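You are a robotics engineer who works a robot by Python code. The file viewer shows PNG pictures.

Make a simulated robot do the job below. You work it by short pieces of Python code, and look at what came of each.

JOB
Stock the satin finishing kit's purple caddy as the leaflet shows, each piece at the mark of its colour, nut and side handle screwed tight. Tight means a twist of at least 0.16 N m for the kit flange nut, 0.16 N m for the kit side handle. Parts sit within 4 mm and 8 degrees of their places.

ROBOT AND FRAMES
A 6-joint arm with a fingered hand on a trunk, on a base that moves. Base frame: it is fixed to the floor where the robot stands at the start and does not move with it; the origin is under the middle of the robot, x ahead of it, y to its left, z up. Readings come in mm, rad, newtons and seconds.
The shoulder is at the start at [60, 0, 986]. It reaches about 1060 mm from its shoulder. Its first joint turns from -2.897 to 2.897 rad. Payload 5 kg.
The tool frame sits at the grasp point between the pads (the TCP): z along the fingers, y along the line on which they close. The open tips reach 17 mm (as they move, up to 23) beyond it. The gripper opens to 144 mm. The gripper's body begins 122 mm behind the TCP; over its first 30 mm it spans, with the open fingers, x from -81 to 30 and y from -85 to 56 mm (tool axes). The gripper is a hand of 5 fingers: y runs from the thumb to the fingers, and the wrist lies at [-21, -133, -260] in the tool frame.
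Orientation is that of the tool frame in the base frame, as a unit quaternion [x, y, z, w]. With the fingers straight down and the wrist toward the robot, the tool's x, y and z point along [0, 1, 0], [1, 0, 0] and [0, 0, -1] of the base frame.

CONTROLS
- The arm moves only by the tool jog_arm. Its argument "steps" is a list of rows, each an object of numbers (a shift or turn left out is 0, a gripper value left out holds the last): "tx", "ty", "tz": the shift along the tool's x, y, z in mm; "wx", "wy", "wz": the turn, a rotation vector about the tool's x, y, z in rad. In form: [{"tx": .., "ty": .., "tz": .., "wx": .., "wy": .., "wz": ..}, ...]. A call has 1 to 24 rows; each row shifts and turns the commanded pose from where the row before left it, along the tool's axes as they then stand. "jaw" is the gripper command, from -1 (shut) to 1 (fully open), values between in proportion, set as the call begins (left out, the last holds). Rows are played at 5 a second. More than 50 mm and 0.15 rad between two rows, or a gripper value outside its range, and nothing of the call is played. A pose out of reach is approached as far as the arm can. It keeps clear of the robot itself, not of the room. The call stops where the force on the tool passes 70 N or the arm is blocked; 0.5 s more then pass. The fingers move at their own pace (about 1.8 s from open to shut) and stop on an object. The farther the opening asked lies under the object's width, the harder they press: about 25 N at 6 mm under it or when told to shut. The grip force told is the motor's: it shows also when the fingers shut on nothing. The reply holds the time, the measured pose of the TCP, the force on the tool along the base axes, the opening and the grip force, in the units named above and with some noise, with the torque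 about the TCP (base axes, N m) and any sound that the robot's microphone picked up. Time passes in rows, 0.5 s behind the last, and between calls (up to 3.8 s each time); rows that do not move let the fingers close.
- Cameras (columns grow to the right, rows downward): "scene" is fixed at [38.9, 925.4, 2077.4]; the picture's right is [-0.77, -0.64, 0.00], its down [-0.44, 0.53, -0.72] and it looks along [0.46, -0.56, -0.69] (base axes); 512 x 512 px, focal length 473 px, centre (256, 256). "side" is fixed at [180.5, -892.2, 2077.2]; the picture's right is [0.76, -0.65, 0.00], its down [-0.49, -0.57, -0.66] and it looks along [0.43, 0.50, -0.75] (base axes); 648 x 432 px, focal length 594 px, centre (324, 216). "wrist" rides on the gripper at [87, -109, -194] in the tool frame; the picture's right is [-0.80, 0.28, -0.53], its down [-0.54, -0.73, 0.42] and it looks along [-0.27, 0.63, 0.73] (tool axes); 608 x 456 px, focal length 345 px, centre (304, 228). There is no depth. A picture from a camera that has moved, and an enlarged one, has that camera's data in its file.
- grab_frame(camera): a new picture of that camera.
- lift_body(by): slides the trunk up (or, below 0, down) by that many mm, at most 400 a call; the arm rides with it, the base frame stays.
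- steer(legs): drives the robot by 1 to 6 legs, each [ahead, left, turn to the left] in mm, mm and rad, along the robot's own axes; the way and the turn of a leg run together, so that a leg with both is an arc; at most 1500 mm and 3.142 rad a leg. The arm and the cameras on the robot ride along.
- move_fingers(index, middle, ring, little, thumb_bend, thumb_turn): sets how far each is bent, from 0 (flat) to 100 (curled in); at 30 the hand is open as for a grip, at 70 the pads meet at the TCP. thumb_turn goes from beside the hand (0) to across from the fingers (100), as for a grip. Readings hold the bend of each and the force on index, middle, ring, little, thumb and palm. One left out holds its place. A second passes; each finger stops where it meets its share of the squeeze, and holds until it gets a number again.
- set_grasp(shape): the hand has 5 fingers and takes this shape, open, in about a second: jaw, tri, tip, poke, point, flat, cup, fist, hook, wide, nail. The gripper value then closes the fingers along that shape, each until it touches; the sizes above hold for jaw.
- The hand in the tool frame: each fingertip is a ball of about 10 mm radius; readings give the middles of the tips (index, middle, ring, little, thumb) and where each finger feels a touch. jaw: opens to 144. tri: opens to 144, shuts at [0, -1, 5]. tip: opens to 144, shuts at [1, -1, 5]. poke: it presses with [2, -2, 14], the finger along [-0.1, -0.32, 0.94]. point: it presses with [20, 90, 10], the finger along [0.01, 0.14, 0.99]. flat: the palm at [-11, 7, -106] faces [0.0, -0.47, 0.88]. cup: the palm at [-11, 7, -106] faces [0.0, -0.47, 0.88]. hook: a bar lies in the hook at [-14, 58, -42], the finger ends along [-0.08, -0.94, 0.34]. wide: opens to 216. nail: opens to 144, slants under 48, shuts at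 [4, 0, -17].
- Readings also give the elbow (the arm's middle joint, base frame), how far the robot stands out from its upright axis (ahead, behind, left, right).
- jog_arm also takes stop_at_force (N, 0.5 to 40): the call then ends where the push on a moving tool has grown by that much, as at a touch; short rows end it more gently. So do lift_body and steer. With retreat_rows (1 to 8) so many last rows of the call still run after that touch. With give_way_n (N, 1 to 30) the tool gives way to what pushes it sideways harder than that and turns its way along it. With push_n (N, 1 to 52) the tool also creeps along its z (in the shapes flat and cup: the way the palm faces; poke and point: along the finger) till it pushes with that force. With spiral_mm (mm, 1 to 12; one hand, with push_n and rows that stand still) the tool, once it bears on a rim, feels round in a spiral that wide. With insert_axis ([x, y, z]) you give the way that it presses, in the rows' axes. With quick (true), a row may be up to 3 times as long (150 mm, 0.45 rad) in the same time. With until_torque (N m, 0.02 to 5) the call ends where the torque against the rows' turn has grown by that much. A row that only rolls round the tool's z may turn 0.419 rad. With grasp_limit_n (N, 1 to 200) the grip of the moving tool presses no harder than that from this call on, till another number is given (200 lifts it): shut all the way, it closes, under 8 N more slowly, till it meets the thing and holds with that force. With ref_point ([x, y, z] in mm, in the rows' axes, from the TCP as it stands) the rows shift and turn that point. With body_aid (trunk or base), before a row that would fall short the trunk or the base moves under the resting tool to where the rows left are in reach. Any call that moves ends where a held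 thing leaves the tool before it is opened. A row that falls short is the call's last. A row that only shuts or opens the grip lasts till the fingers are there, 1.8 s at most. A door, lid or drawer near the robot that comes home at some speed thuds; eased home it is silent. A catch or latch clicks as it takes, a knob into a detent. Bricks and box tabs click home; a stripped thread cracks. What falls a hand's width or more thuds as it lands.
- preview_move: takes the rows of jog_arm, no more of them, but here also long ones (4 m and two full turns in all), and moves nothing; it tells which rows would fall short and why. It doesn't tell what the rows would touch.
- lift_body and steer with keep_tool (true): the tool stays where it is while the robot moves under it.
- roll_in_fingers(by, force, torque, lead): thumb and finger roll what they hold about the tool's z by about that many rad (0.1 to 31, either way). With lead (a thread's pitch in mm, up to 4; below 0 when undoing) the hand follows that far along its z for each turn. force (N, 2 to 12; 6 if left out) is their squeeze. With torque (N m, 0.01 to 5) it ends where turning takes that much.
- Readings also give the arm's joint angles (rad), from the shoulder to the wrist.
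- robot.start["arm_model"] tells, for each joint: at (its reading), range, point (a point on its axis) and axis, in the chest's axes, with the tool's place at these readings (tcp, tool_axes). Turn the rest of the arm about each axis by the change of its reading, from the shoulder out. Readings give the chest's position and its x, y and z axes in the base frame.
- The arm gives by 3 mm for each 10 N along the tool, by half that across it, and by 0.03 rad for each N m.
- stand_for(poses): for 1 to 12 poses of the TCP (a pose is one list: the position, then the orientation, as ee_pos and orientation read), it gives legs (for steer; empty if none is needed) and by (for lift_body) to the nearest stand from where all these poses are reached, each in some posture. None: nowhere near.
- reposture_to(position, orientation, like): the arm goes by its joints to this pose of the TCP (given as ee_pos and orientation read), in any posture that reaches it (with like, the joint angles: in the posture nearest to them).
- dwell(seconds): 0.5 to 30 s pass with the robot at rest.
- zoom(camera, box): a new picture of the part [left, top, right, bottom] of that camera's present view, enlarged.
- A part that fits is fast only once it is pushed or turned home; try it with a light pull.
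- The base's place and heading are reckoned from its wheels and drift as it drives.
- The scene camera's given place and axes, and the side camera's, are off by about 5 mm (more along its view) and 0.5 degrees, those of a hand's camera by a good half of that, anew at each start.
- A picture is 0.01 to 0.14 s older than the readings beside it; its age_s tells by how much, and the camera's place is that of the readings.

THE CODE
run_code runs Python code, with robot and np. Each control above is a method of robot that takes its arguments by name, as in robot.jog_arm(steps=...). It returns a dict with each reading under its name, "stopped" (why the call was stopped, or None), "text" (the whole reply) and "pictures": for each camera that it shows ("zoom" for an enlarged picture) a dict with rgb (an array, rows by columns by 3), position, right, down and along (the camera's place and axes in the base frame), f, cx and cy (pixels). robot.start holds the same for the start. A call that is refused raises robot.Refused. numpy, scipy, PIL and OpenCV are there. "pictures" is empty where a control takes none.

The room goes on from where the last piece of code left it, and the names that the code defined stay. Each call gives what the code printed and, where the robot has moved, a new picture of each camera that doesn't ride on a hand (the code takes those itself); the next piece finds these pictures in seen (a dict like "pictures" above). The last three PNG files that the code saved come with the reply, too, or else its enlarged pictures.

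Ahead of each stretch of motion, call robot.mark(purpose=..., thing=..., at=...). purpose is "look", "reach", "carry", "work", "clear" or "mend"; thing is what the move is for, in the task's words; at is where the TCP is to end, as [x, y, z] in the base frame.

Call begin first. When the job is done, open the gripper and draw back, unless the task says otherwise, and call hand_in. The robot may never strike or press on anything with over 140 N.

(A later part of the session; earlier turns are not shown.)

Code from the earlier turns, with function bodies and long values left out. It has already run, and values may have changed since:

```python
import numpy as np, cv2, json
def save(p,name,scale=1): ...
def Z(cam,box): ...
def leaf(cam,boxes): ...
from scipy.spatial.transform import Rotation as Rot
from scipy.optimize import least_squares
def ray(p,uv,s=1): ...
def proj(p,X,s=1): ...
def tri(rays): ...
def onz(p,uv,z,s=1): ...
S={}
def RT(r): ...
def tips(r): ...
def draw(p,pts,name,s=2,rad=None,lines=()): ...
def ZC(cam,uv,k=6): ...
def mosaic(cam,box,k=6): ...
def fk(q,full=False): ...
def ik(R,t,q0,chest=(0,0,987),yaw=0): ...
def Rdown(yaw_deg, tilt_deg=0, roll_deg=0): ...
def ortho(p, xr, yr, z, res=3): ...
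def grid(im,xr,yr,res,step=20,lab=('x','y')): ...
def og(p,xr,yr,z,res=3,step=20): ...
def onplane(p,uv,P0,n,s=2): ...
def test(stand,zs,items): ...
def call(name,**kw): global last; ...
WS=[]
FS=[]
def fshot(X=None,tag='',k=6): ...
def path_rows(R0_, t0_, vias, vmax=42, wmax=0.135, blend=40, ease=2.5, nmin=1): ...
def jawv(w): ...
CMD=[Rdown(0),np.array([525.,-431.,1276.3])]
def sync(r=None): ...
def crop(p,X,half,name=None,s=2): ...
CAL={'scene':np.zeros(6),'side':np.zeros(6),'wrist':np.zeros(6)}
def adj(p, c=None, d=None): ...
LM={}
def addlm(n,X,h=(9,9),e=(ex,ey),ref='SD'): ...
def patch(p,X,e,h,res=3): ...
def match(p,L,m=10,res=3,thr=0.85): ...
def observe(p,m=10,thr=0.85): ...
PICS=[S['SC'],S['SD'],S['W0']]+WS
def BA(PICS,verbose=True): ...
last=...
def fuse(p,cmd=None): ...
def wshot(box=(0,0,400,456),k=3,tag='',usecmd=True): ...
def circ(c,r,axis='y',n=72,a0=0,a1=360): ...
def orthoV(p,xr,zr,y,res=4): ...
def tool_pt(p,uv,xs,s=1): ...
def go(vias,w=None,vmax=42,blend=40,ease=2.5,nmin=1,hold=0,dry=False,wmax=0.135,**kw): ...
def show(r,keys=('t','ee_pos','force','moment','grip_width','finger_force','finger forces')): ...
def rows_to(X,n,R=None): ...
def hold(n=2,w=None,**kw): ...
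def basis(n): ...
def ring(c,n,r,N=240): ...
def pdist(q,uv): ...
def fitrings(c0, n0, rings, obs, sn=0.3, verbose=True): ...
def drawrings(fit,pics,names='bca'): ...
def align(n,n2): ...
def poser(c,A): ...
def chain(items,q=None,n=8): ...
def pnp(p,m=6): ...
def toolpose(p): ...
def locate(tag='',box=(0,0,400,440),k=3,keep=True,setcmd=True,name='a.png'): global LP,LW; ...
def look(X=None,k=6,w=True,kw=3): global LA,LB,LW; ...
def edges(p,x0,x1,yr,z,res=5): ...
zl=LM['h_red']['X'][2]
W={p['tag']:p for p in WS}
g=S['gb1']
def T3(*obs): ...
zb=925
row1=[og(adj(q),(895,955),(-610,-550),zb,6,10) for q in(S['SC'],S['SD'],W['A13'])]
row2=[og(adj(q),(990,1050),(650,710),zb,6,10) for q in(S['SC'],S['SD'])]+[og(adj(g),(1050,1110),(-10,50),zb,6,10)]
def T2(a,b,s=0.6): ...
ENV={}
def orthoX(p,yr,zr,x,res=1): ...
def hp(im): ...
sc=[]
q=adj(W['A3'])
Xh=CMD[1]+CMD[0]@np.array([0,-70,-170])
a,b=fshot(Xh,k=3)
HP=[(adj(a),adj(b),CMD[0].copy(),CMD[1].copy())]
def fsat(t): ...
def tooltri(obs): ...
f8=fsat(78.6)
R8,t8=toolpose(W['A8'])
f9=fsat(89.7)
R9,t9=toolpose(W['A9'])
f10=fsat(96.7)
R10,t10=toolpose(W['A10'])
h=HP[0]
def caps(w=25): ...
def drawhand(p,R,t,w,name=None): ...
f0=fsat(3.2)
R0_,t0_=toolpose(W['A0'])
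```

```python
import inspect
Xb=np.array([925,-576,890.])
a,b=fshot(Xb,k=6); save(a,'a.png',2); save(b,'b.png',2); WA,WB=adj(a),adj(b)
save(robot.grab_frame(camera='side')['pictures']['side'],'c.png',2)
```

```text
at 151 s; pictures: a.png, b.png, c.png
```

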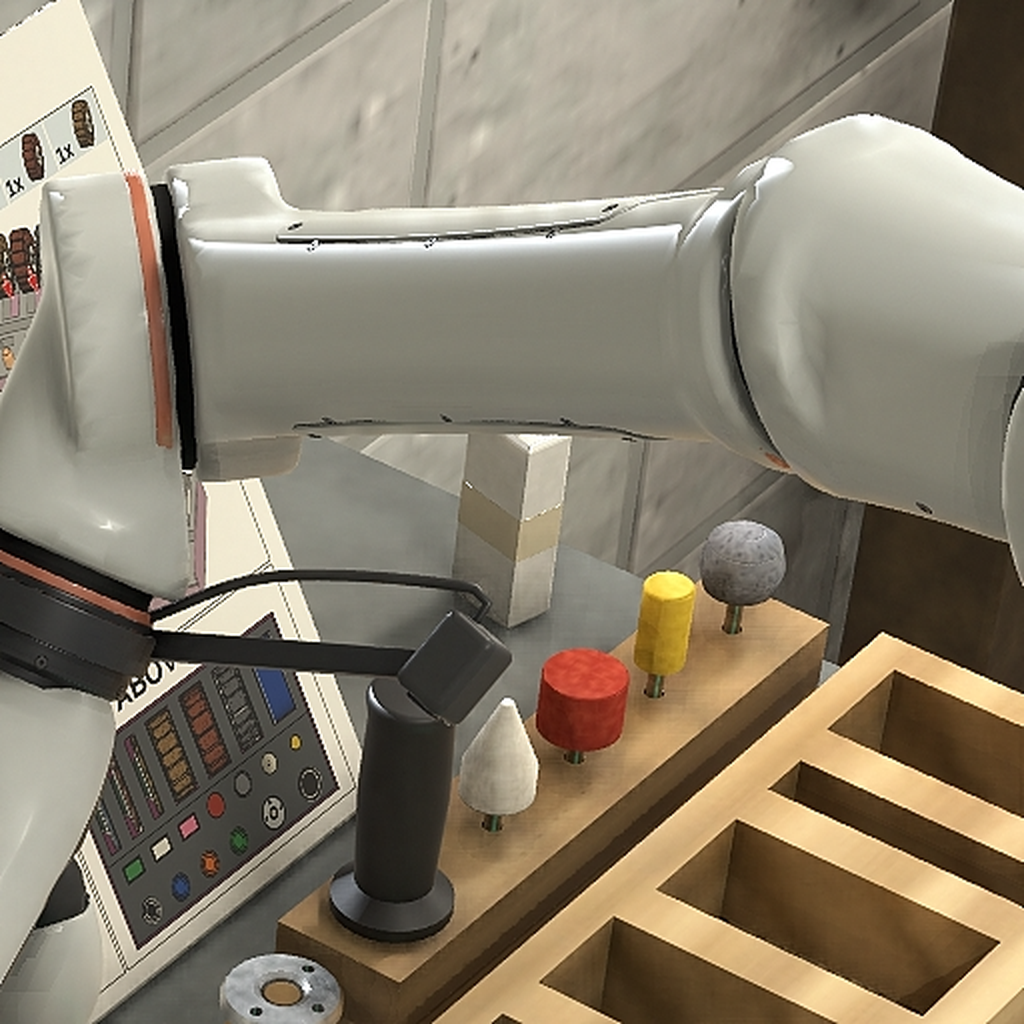

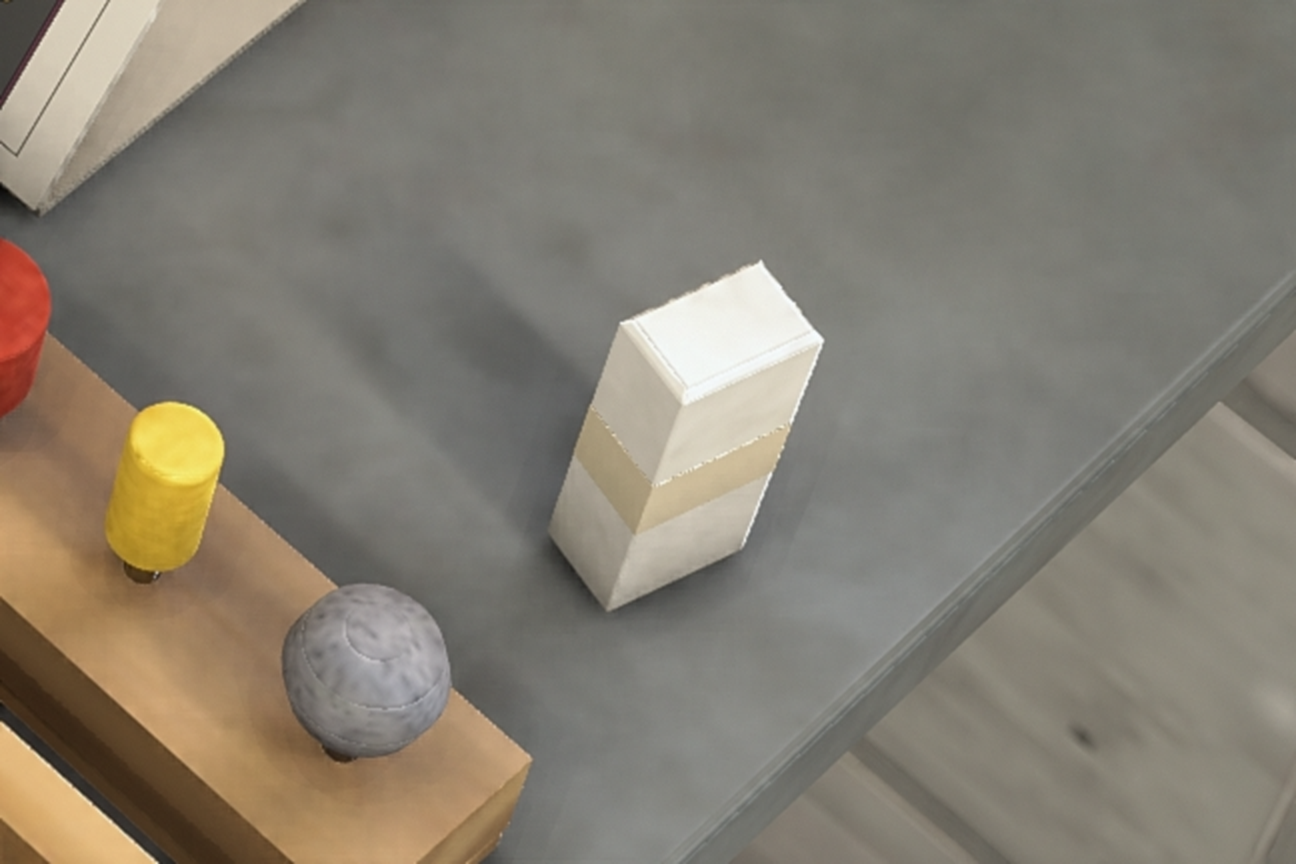

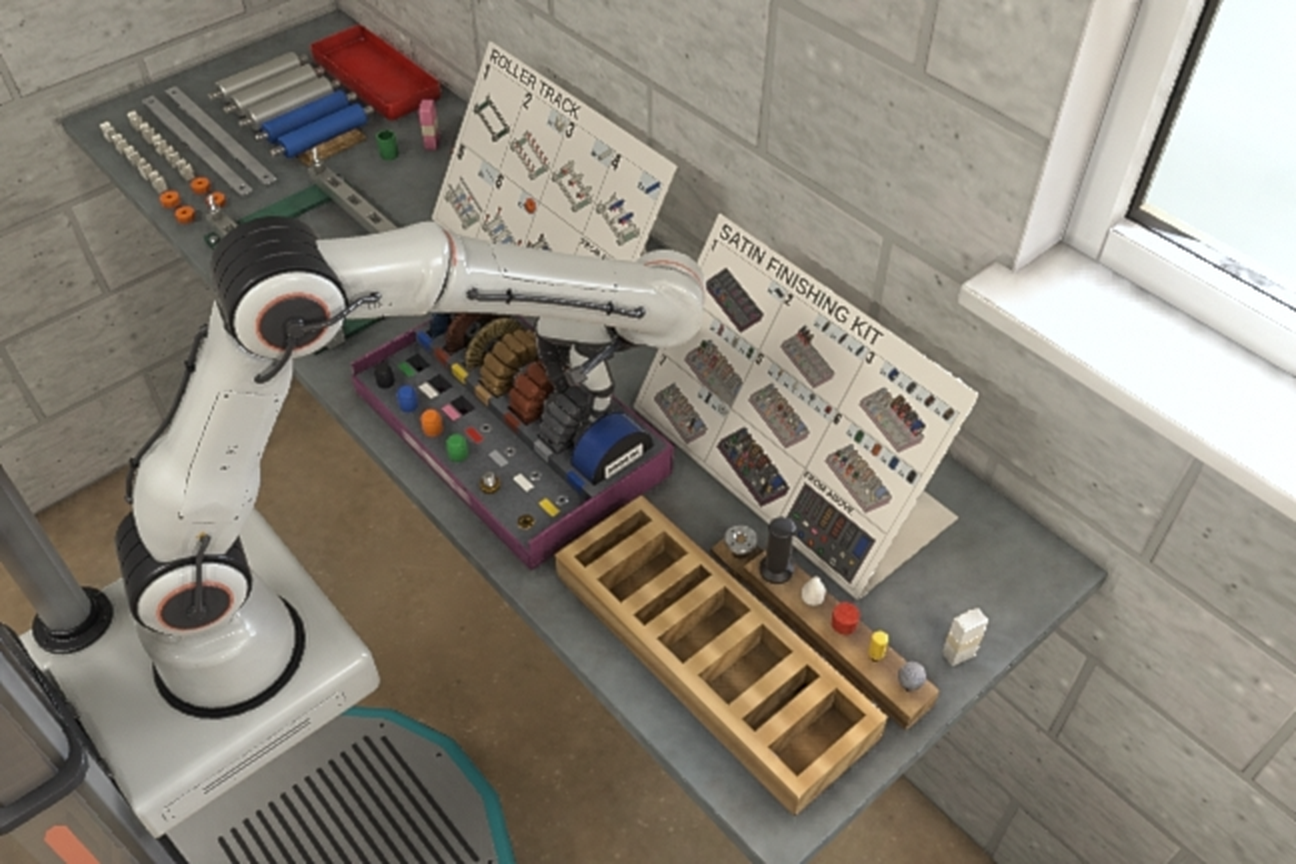

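```python
def boxpts(c,R,d=(31.5,19.5,75)):
    # c: centre of bottom face; R: columns long, short, up
    s=np.array([[i,j,k] for k in(0,1) for i,j in((-.5,-.5),(.5,-.5),(.5,.5),(-.5,.5))])*np.array(d)
    return np.array(c)+s@R.T
def boxlines(P): return [P[[0,1,2,3,0]],P[[4,5,6,7,4]]]+[P[[i,i+4]] for i in range(4)]
def Rz(a): return Rot.from_euler('z',a,degrees=True).as_matrix()
P=boxpts((925,-576.2,850.8),Rz(-14.5))
print(proj(WB,P,2).round())
obs=[(4,(684,403)),(5,(823,340)),(6,(762,262)),(7,(621,322)),(0,(610,611)),(1,(744,548)),(3,(549,535))]
def f(x):
    P=boxpts((x[0],x[1],850.8),Rz(x[2]),(x[3],x[4],x[5])); return np.concatenate([proj(WB,P[i],2)-uv for i,uv in obs])
s=least_squares(f,[925,-576,-14.5,31.5,19.5,75]); print(s.x,s.fun.round(1))
P=boxpts((s.x[0],s.x[1],850.8),Rz(s.x[2]),s.x[3:])
draw(WB,[],'b.png',2,lines=boxlines(P))
q=crop(adj(S['SC']),P.mean(0),100); draw(q,[],'a.png',4,lines=boxlines(P))
for t_ in ('A6','A13','A2'):
    print(t_,proj(adj(W[t_]),P.mean(0)),W[t_]['rgb'].shape)
chain([((782,-41,1010),91),((925,-576,990),-14.5),((925,-576,912),-14.5),((925,-576,1000),-14.5),((694,160,1000),-90),((694,160,915),-90)])
chain([((925,-576,1000),-14.5),((694,160,1000),90),((694,160,915),90)])
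```

```text
[[610. 606.]
 [743. 543.]
 [683. 466.]
 [551. 527.]
 [685. 401.]
 [823. 337.]
 [761. 258.]
 [624. 321.]]
[ 923.91 -576.85  -14.53   31.82   19.42   75.9 ] [ 0.4  1.1  1.1 -0.3 -0.2 -1.5  1.9  1.9 -2.1  0.5 -1.6  0.4  0.5 -2.1]
A6 [186.06 364.48] (1320, 1200, 3)
A13 [323.34 291.05] (1320, 1200, 3)
A2 [521.41 180.42] (1368, 1200, 3)
[ 782  -41 1010] [ 0.25  0.34  1.61  0.11  1.7  -2.53] err 0.0 0.0
[ 925 -576  990] [ 0.79  1.06  0.5   0.03  1.22 -0.97] err 0.0 0.0
[ 925 -576  912] [ 0.79  1.05  0.7   0.15  1.   -0.99] err 0.0 0.0
[ 925 -576 1000] [ 0.79  1.07  0.45  0.01  1.26 -0.97] err 0.0 0.0
[ 694  160 1000] [-0.69  0.27  1.73 -1.11  1.93  1.74] err 0.0 0.0
[694 160 915] [-0.69  0.37  1.82 -1.01  1.7   1.94] err 0.0 0.0
[ 925 -576 1000] [ 0.79  1.07  0.45  0.01  1.26 -0.97] err 0.0 0.0
[ 694  160 1000] [-0.15  0.08  1.97  0.37  1.3  -2.13] err 0.0 0.0
[694 160 915] [-0.15  0.2   2.06  0.51  1.12 -2.24] err 0.0 0.0
at 151 s; pictures: b.png, a.png
```

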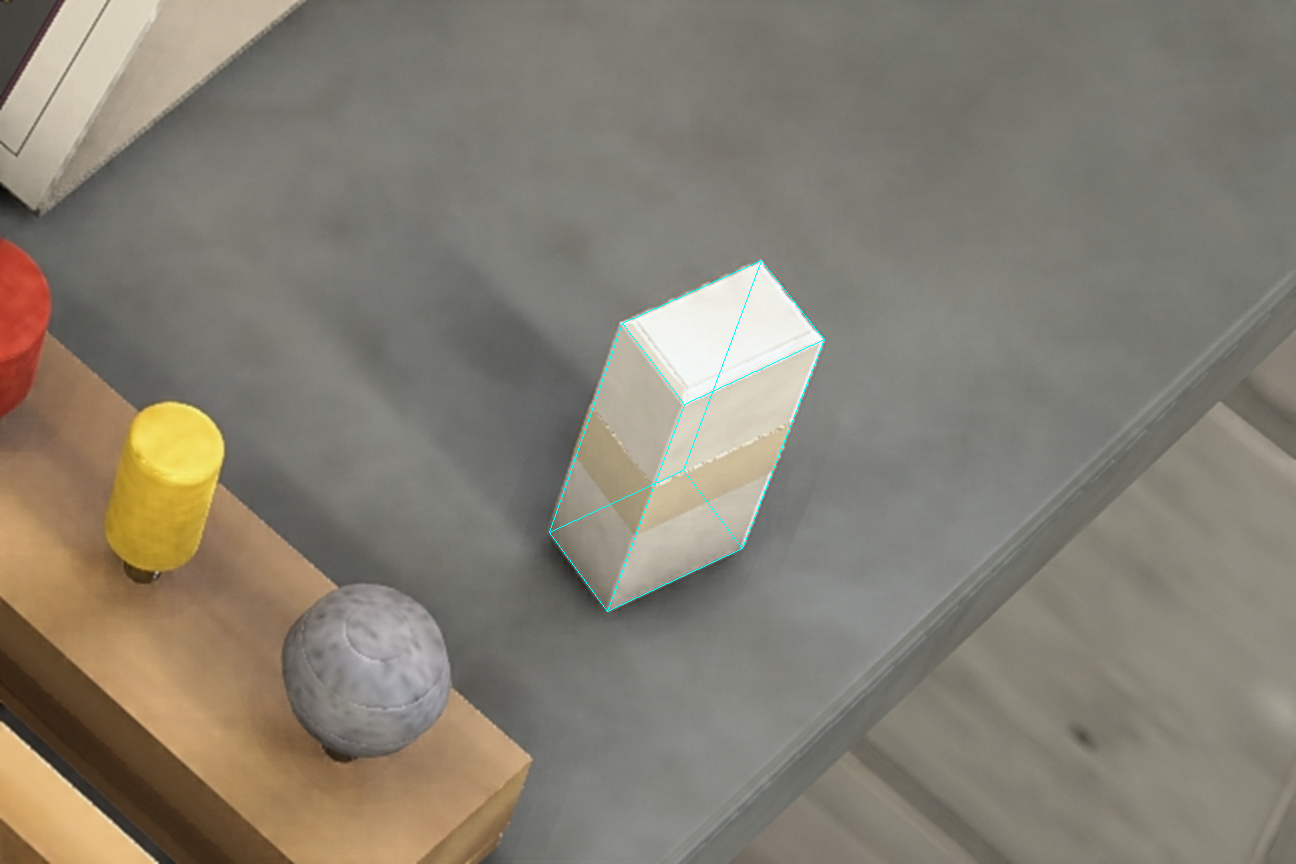

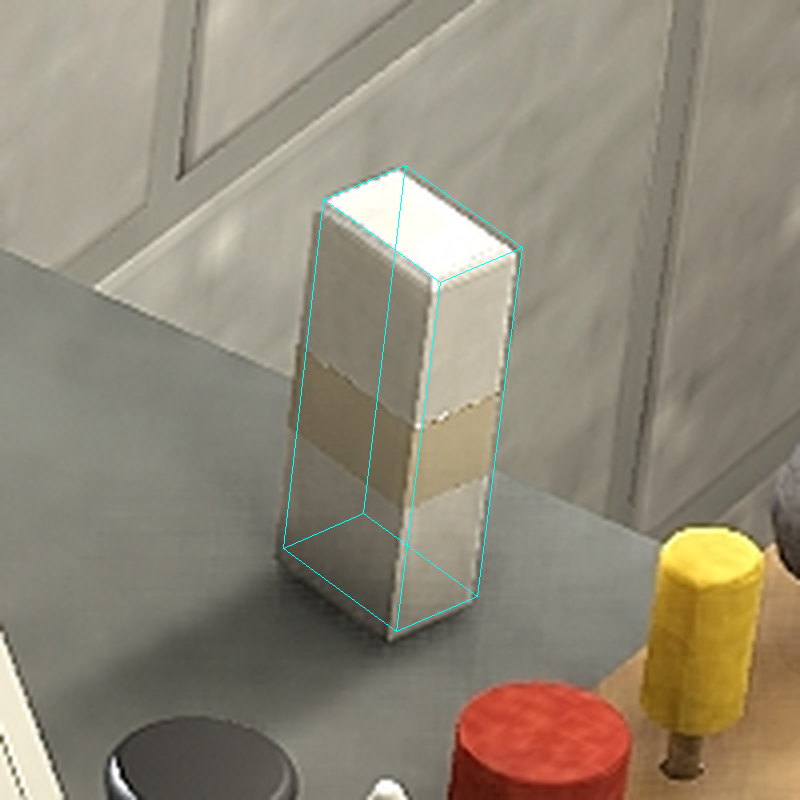

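```python
robot.mark(purpose='clear',thing='grey wheel',at=[782,-41,1005])
hold(1,w=44)
robot.mark(purpose='reach',thing='white bar',at=[924,-577,919])
go([((782.4,-41.2,1015),None),((850,-400,1020),20),((924,-577,1000),-14.5),((924,-577,955),-14.5)],blend=35)
locate('wb0')
look((924,-577,915))
```

```text
t 152.7 | ee_pos [781.7, -41.2, 954.5] | force [0.6, -0.3, 2.8] | moment [0.03, 0.01, -0.01] | grip_width 42.6 | finger_force 0.0 | finger forces [3.5, 0.1, 0.1, 0.0, 2.5, 0.0] | yaw 91.4 tilt 1.6
    mean force: [0.24, -0.89, 0.7] / touch: [[0.4, 38.9, -2.1], -, -, -, [-0.4, -42.3, -2.3]]
t 157.3 | ee_pos [920.2, -576.6, 956.5] | force [0.2, 0.3, 0.2] | moment [-0.02, 0.02, -0.02] | grip_width 47.0 | finger_force 0.0 | finger forces [0.0, 0.0, 0.0, 0.0, 0.0, 0.0] | yaw -14.6 tilt 0.2
    meas-cmd [-3.8  0.4  1.5] [-0.16  0.02 -0.13]
few marks ['sf26']
true-cmd [-2.36  0.63  1.44] [-0.1   0.09 -0.11]
at 157 s; pictures: scene, side, b.png, c.png, a.png
```

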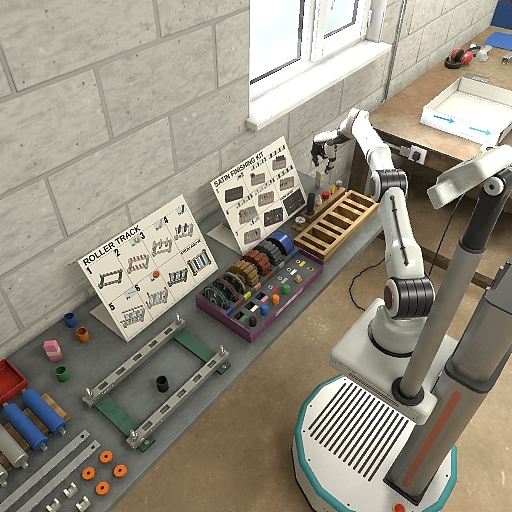

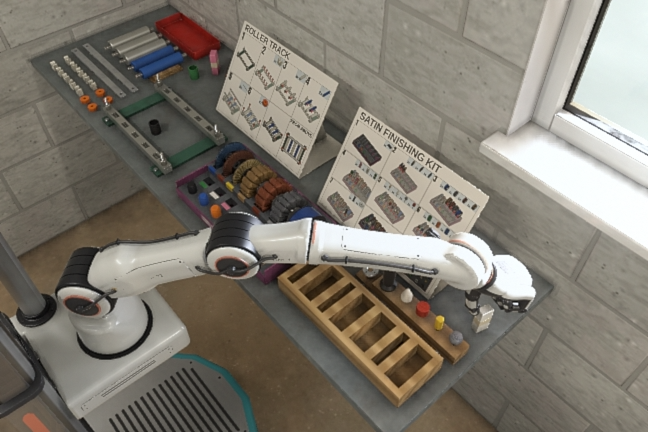

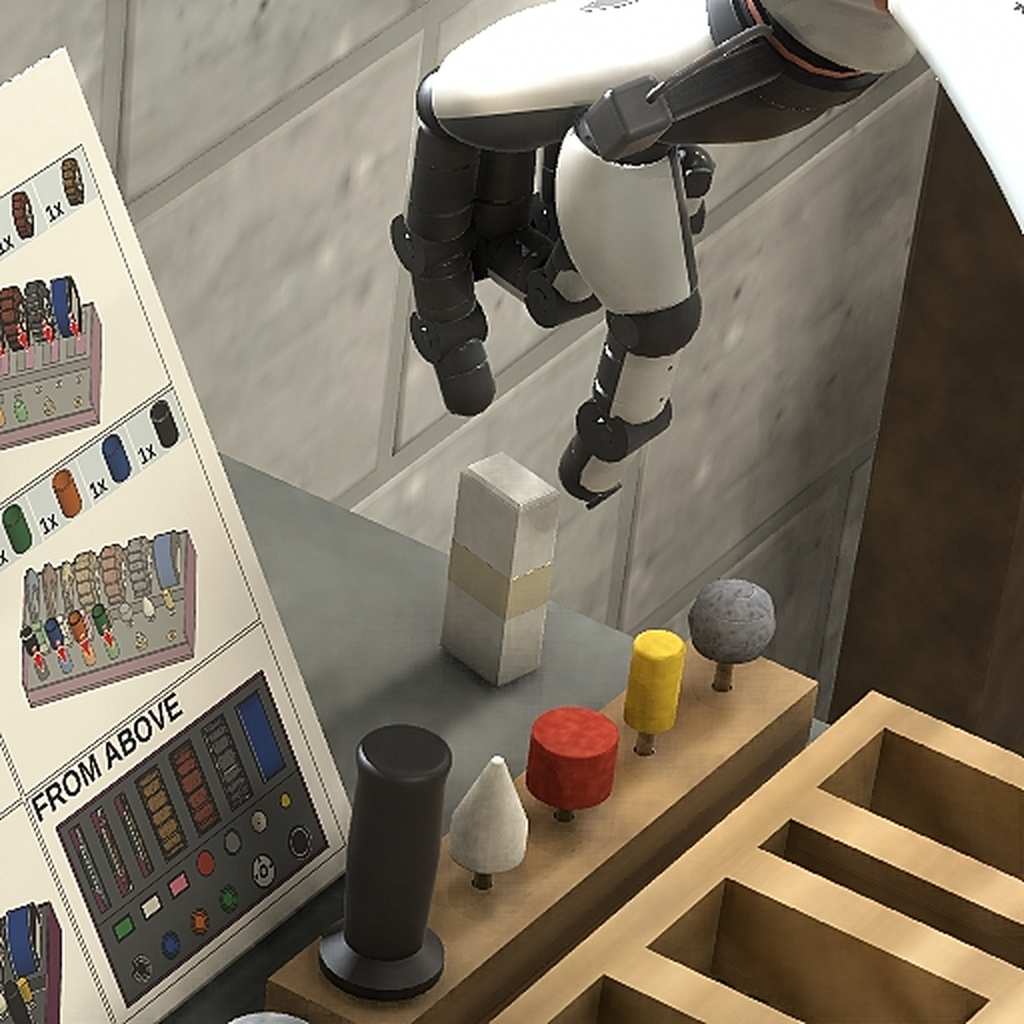

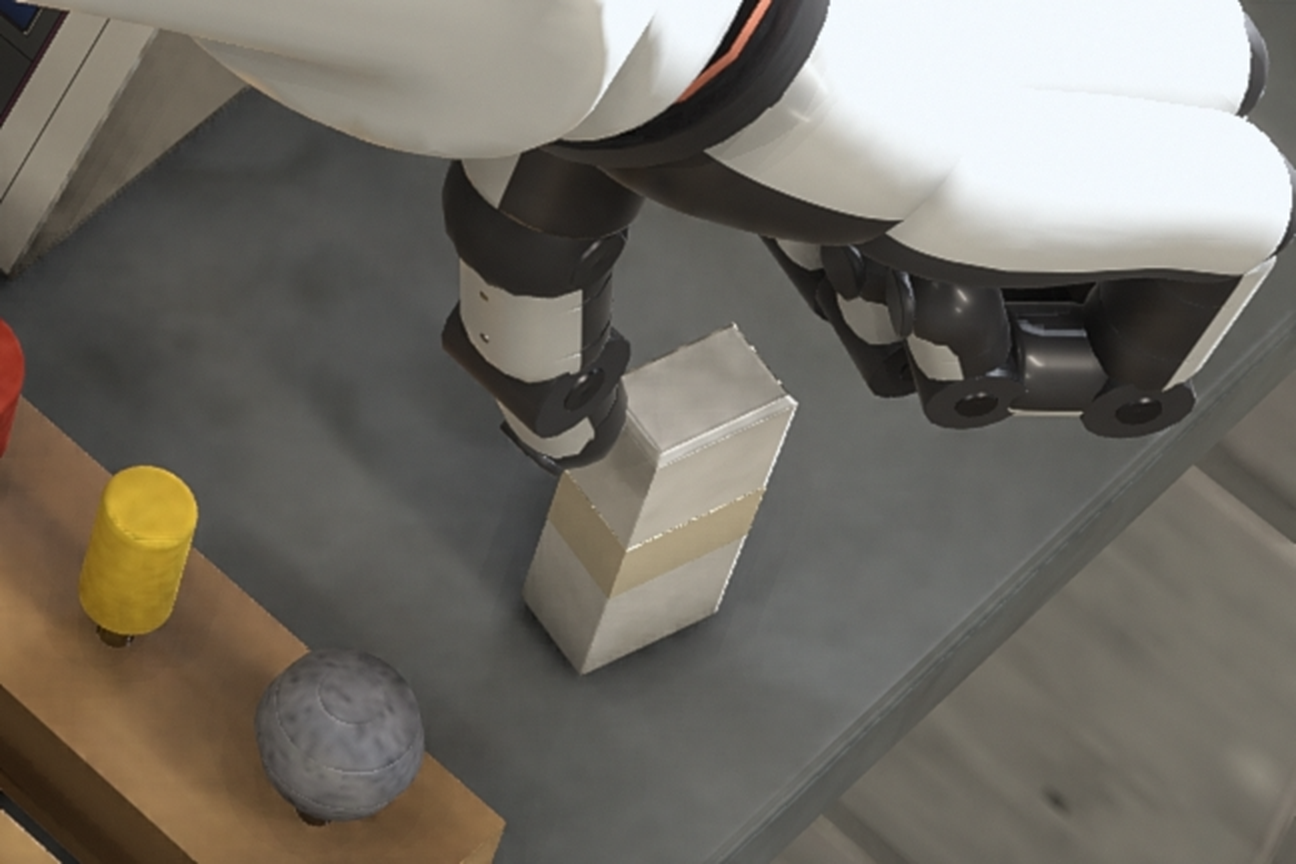

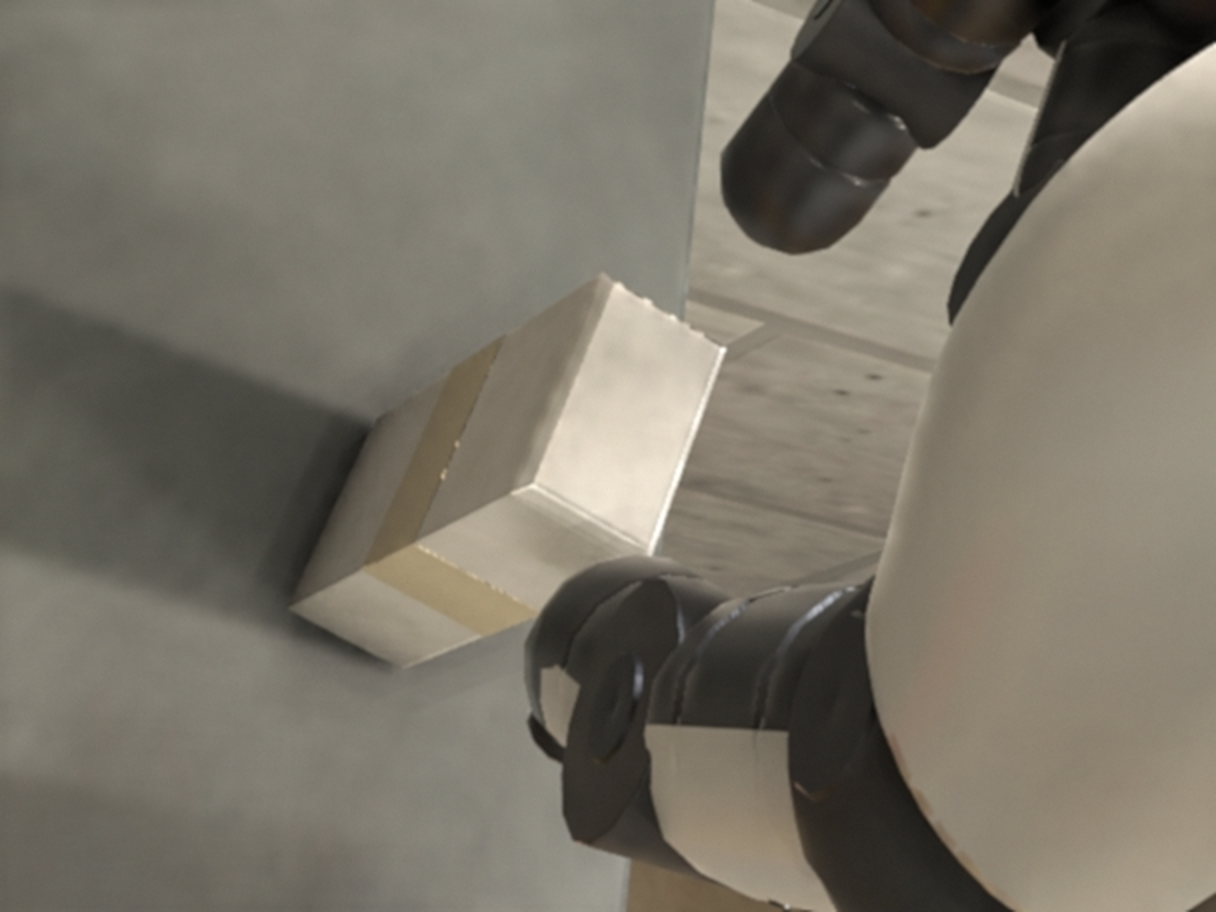

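```python
obsW=[(3,(290,608)),(2,(377,419)),(0,(402,668)),(6,(606,272)),(5,(727,348)),(7,(530,484))]
def fitbox(obsl,x0,dims=(32,20,76),free=False,tilt=False):
    def mk(x): 
        R=Rz(x[3])
        if tilt: R=Rot.from_rotvec(np.radians([x[4],x[5],0])).as_matrix()@R
        return boxpts(x[:3],R,x[6:9] if free else dims),R
    def f(x):
        P,_=mk(x); r=[]
        for p,ob in obsl:
            for i,uv in ob: r+=list((proj(p,P[i],2)-uv)/2*((P[i]-p['position'])@p['along'])/p['f'])
        return np.r_[r,0.01*x[4:6],0.01*(x[6:9]-dims)]
    s=least_squares(f,np.r_[x0,0,0,dims]); print(s.x.round(2),'res',s.fun[:-5].round(1)); return s.x,mk(s.x)
x,(P,Rb)=fitbox([(LW,obsW)],[924,-577,850,-14.5])
R,t=toolpose(LP); print('tool',t,'bar top centre',P[4:].mean(0),'in tool',R.T@(P[4:].mean(0)-t))
print(tips(last))
draw(LW,tips(last)[[0,4]],'a.png',2,rad=10,lines=boxlines(P))
print(last['fingertips'])
```

```text
[ 925.23 -576.19  848.53  -14.58    0.      0.     32.     20.     76.  ] res [ 0.2 -0.1  0.5 -0.2  0.6  0.   0.  -0.2  0.4 -0.3 -1.8  0.8]
tool [ 921.64 -576.37  956.44] bar top centre [ 925.23 -576.19  924.53] in tool [ 1.14  3.46 31.9 ]
[[ 951.36 -583.92  951.01]
 [ 911.67 -587.   1023.53]
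 [ 901.42 -608.05 1035.6 ]
 [ 895.45 -622.59 1044.74]
 [ 887.06 -568.16  952.79]]
[[0.8, 32.0, 5.5], [-12.4, -5.6, -67.0], [-35.4, -10.2, -79.0], [-51.0, -12.3, -88.1], [-0.2, -34.2, 3.7]]
at 157 s; pictures: a.png
```

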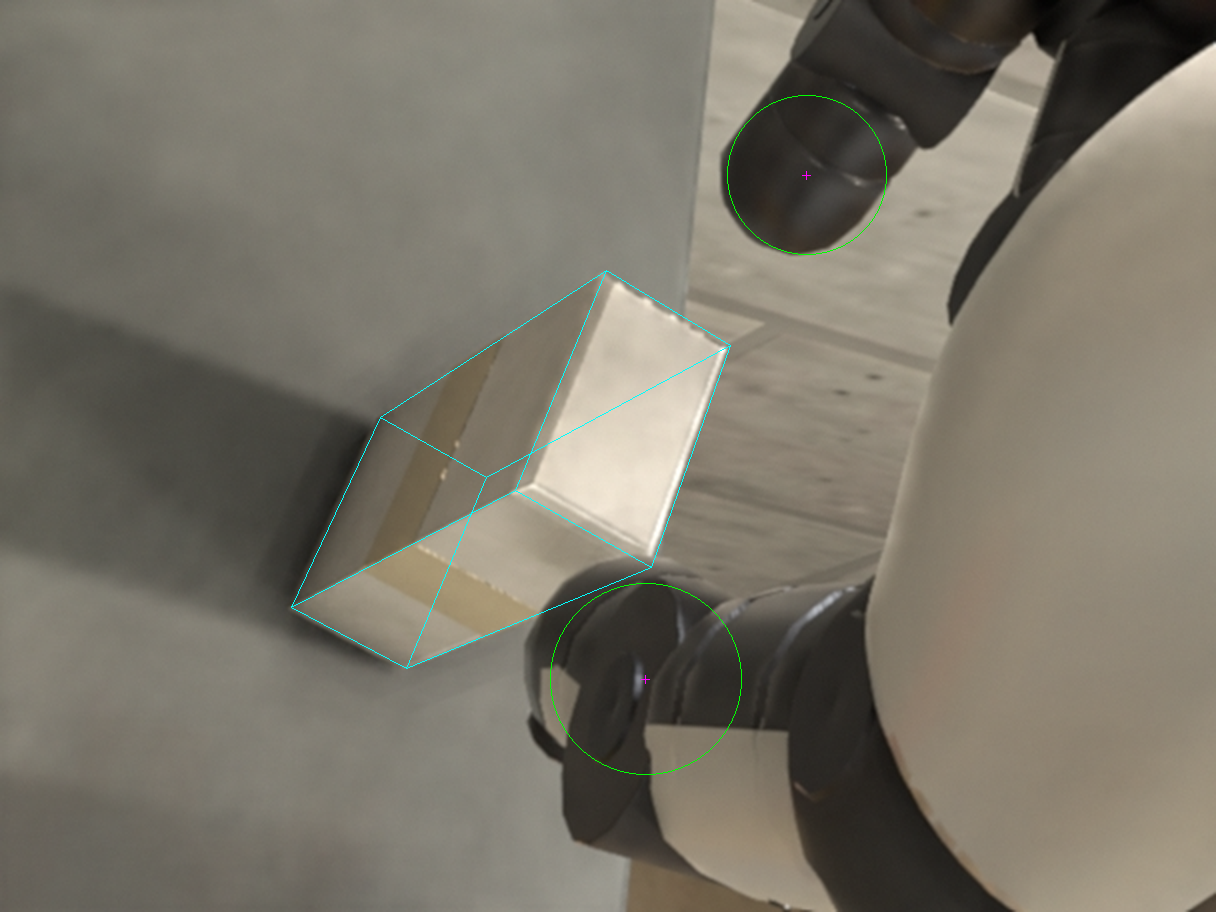

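```python
CMD[0],CMD[1]=toolpose(LP)
tgt=CMD[1]+CMD[0]@np.array([0.9,3.6,39])
go([(CMD[1]+CMD[0]@np.array([0.9,3.6,14]),None),(tgt,None)],vmax=20,blend=8)
hold(2,w=0)
look(CMD[1]+[0,0,-15])
print(last['fingertips'],last['touch'])
```

```text
t 158.5 | ee_pos [926.5, -578.6, 917.8] | force [0.5, -0.5, -0.4] | moment [0.02, 0.01, -0.02] | grip_width 47.0 | finger_force 0.0 | finger forces [0.0, 0.1, 0.0, 0.1, 0.0, 0.0] | yaw -14.6 tilt 0.2
    meas-cmd [ 1.21 -2.12  0.37] [-0.06 -0.07 -0.02]
t 160.4 | ee_pos [926.5, -578.6, 917.6] | force [0.3, 0.1, 0.8] | moment [-0.04, 0.02, -0.02] | grip_width 28.7 | finger_force 25.3 | finger forces [21.7, 0.1, 0.1, 0.0, 21.7, 0.0] | yaw -14.6 tilt 0.2
    mean force: [-0.16, 0.1, 0.12] / touch: [[2.3, 15.4, 5.2], -, -, -, [-0.2, -16.6, 4.1]]
[[1.9, 21.9, 4.7], [-11.7, -5.4, -77.1], [-34.0, -9.8, -88.7], [-51.2, -10.2, -95.8], [-0.6, -25.0, 4.7]] [[2.3, 15.4, 5.2], None, None, None, [-0.2, -16.6, 4.1]]
at 160 s; pictures: scene, side, b.png, c.png, a.png
```

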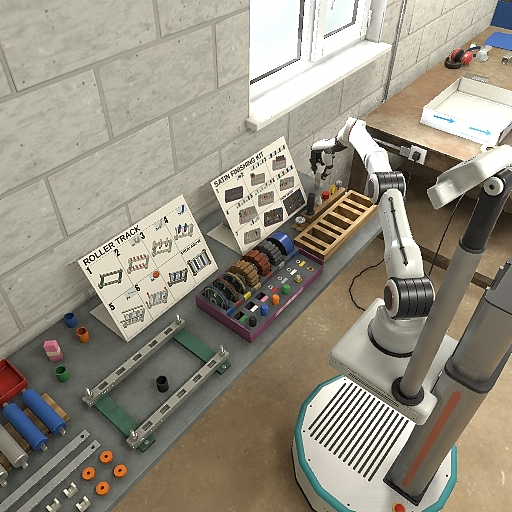

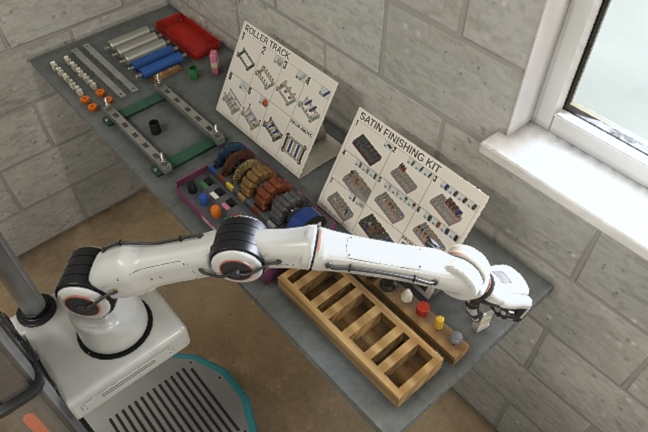

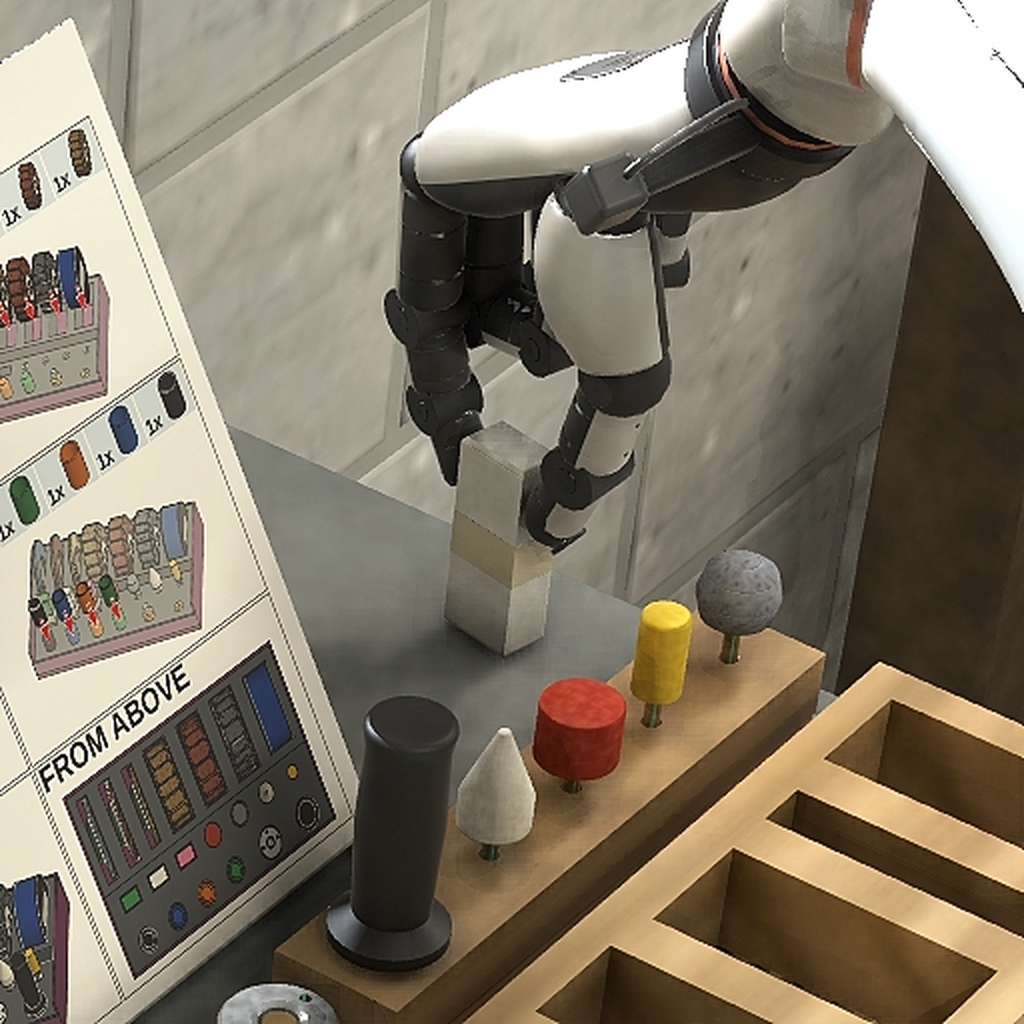

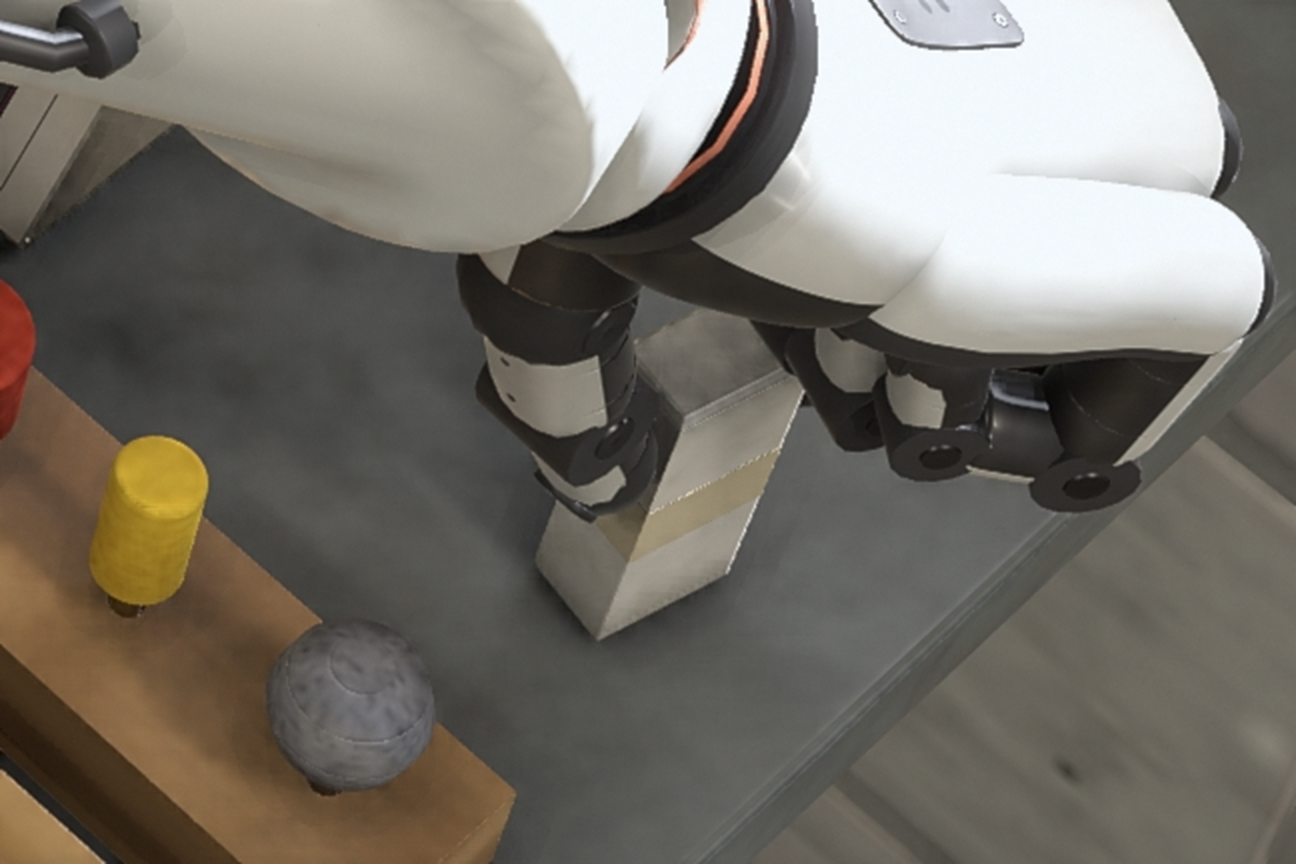

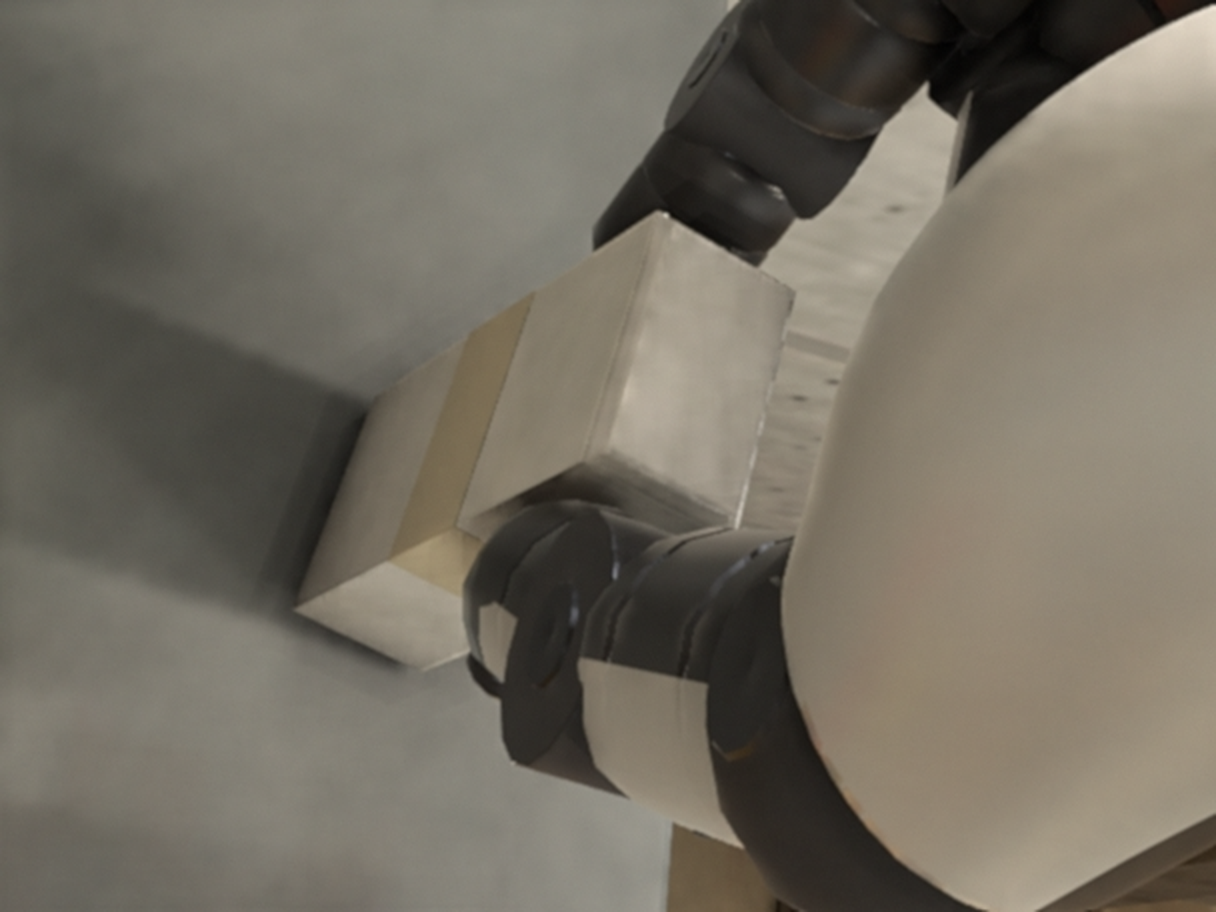

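```python
sync()
robot.mark(purpose='carry',thing='white bar',at=[694,160,923])
go([((926.5,-578.6,1015),None),((690,-330,1020),25),((692,160,1010),90.6),((694,160.3,962),90.6)],blend=45)
locate('wb1')
look((694,160,905))
```

```text
t 166.4 | ee_pos [693.1, 160.2, 975.4] | force [-0.5, 1.8, -1.5] | moment [-0.03, 0.02, 0.01] | grip_width 27.9 | finger_force 24.9 | finger forces [22.7, 0.1, 0.1, 0.1, 22.9, 0.0] | yaw 90.7 tilt 0.2
    touch: [[0.1, 14.6, 4.8], -, -, -, [0.6, -17.2, 3.6]]
t 167.1 | ee_pos [690.2, 159.4, 962.2] | force [0.0, 0.4, -0.5] | moment [0.01, -0.02, 0.0] | grip_width 27.9 | finger_force 24.7 | finger forces [22.9, 0.0, 0.0, 0.0, 22.9, 0.0] | yaw 90.7 tilt 0.2
    touch: [[-0.2, 14.7, 5.3], -, -, -, [-0.1, -17.2, 3.3]]
    meas-cmd [-3.8 -0.9  0.2] [-0.12  0.11  0.09]
marks 3 med 0.07 bad [] d [-0.05  0.42  0.34] [ 0.04 -0.   -0.04]
true-cmd [-2.17  0.14  0.84] [-0.04  0.07  0.13]
at 167 s; pictures: scene, side, b.png, c.png, a.png
```

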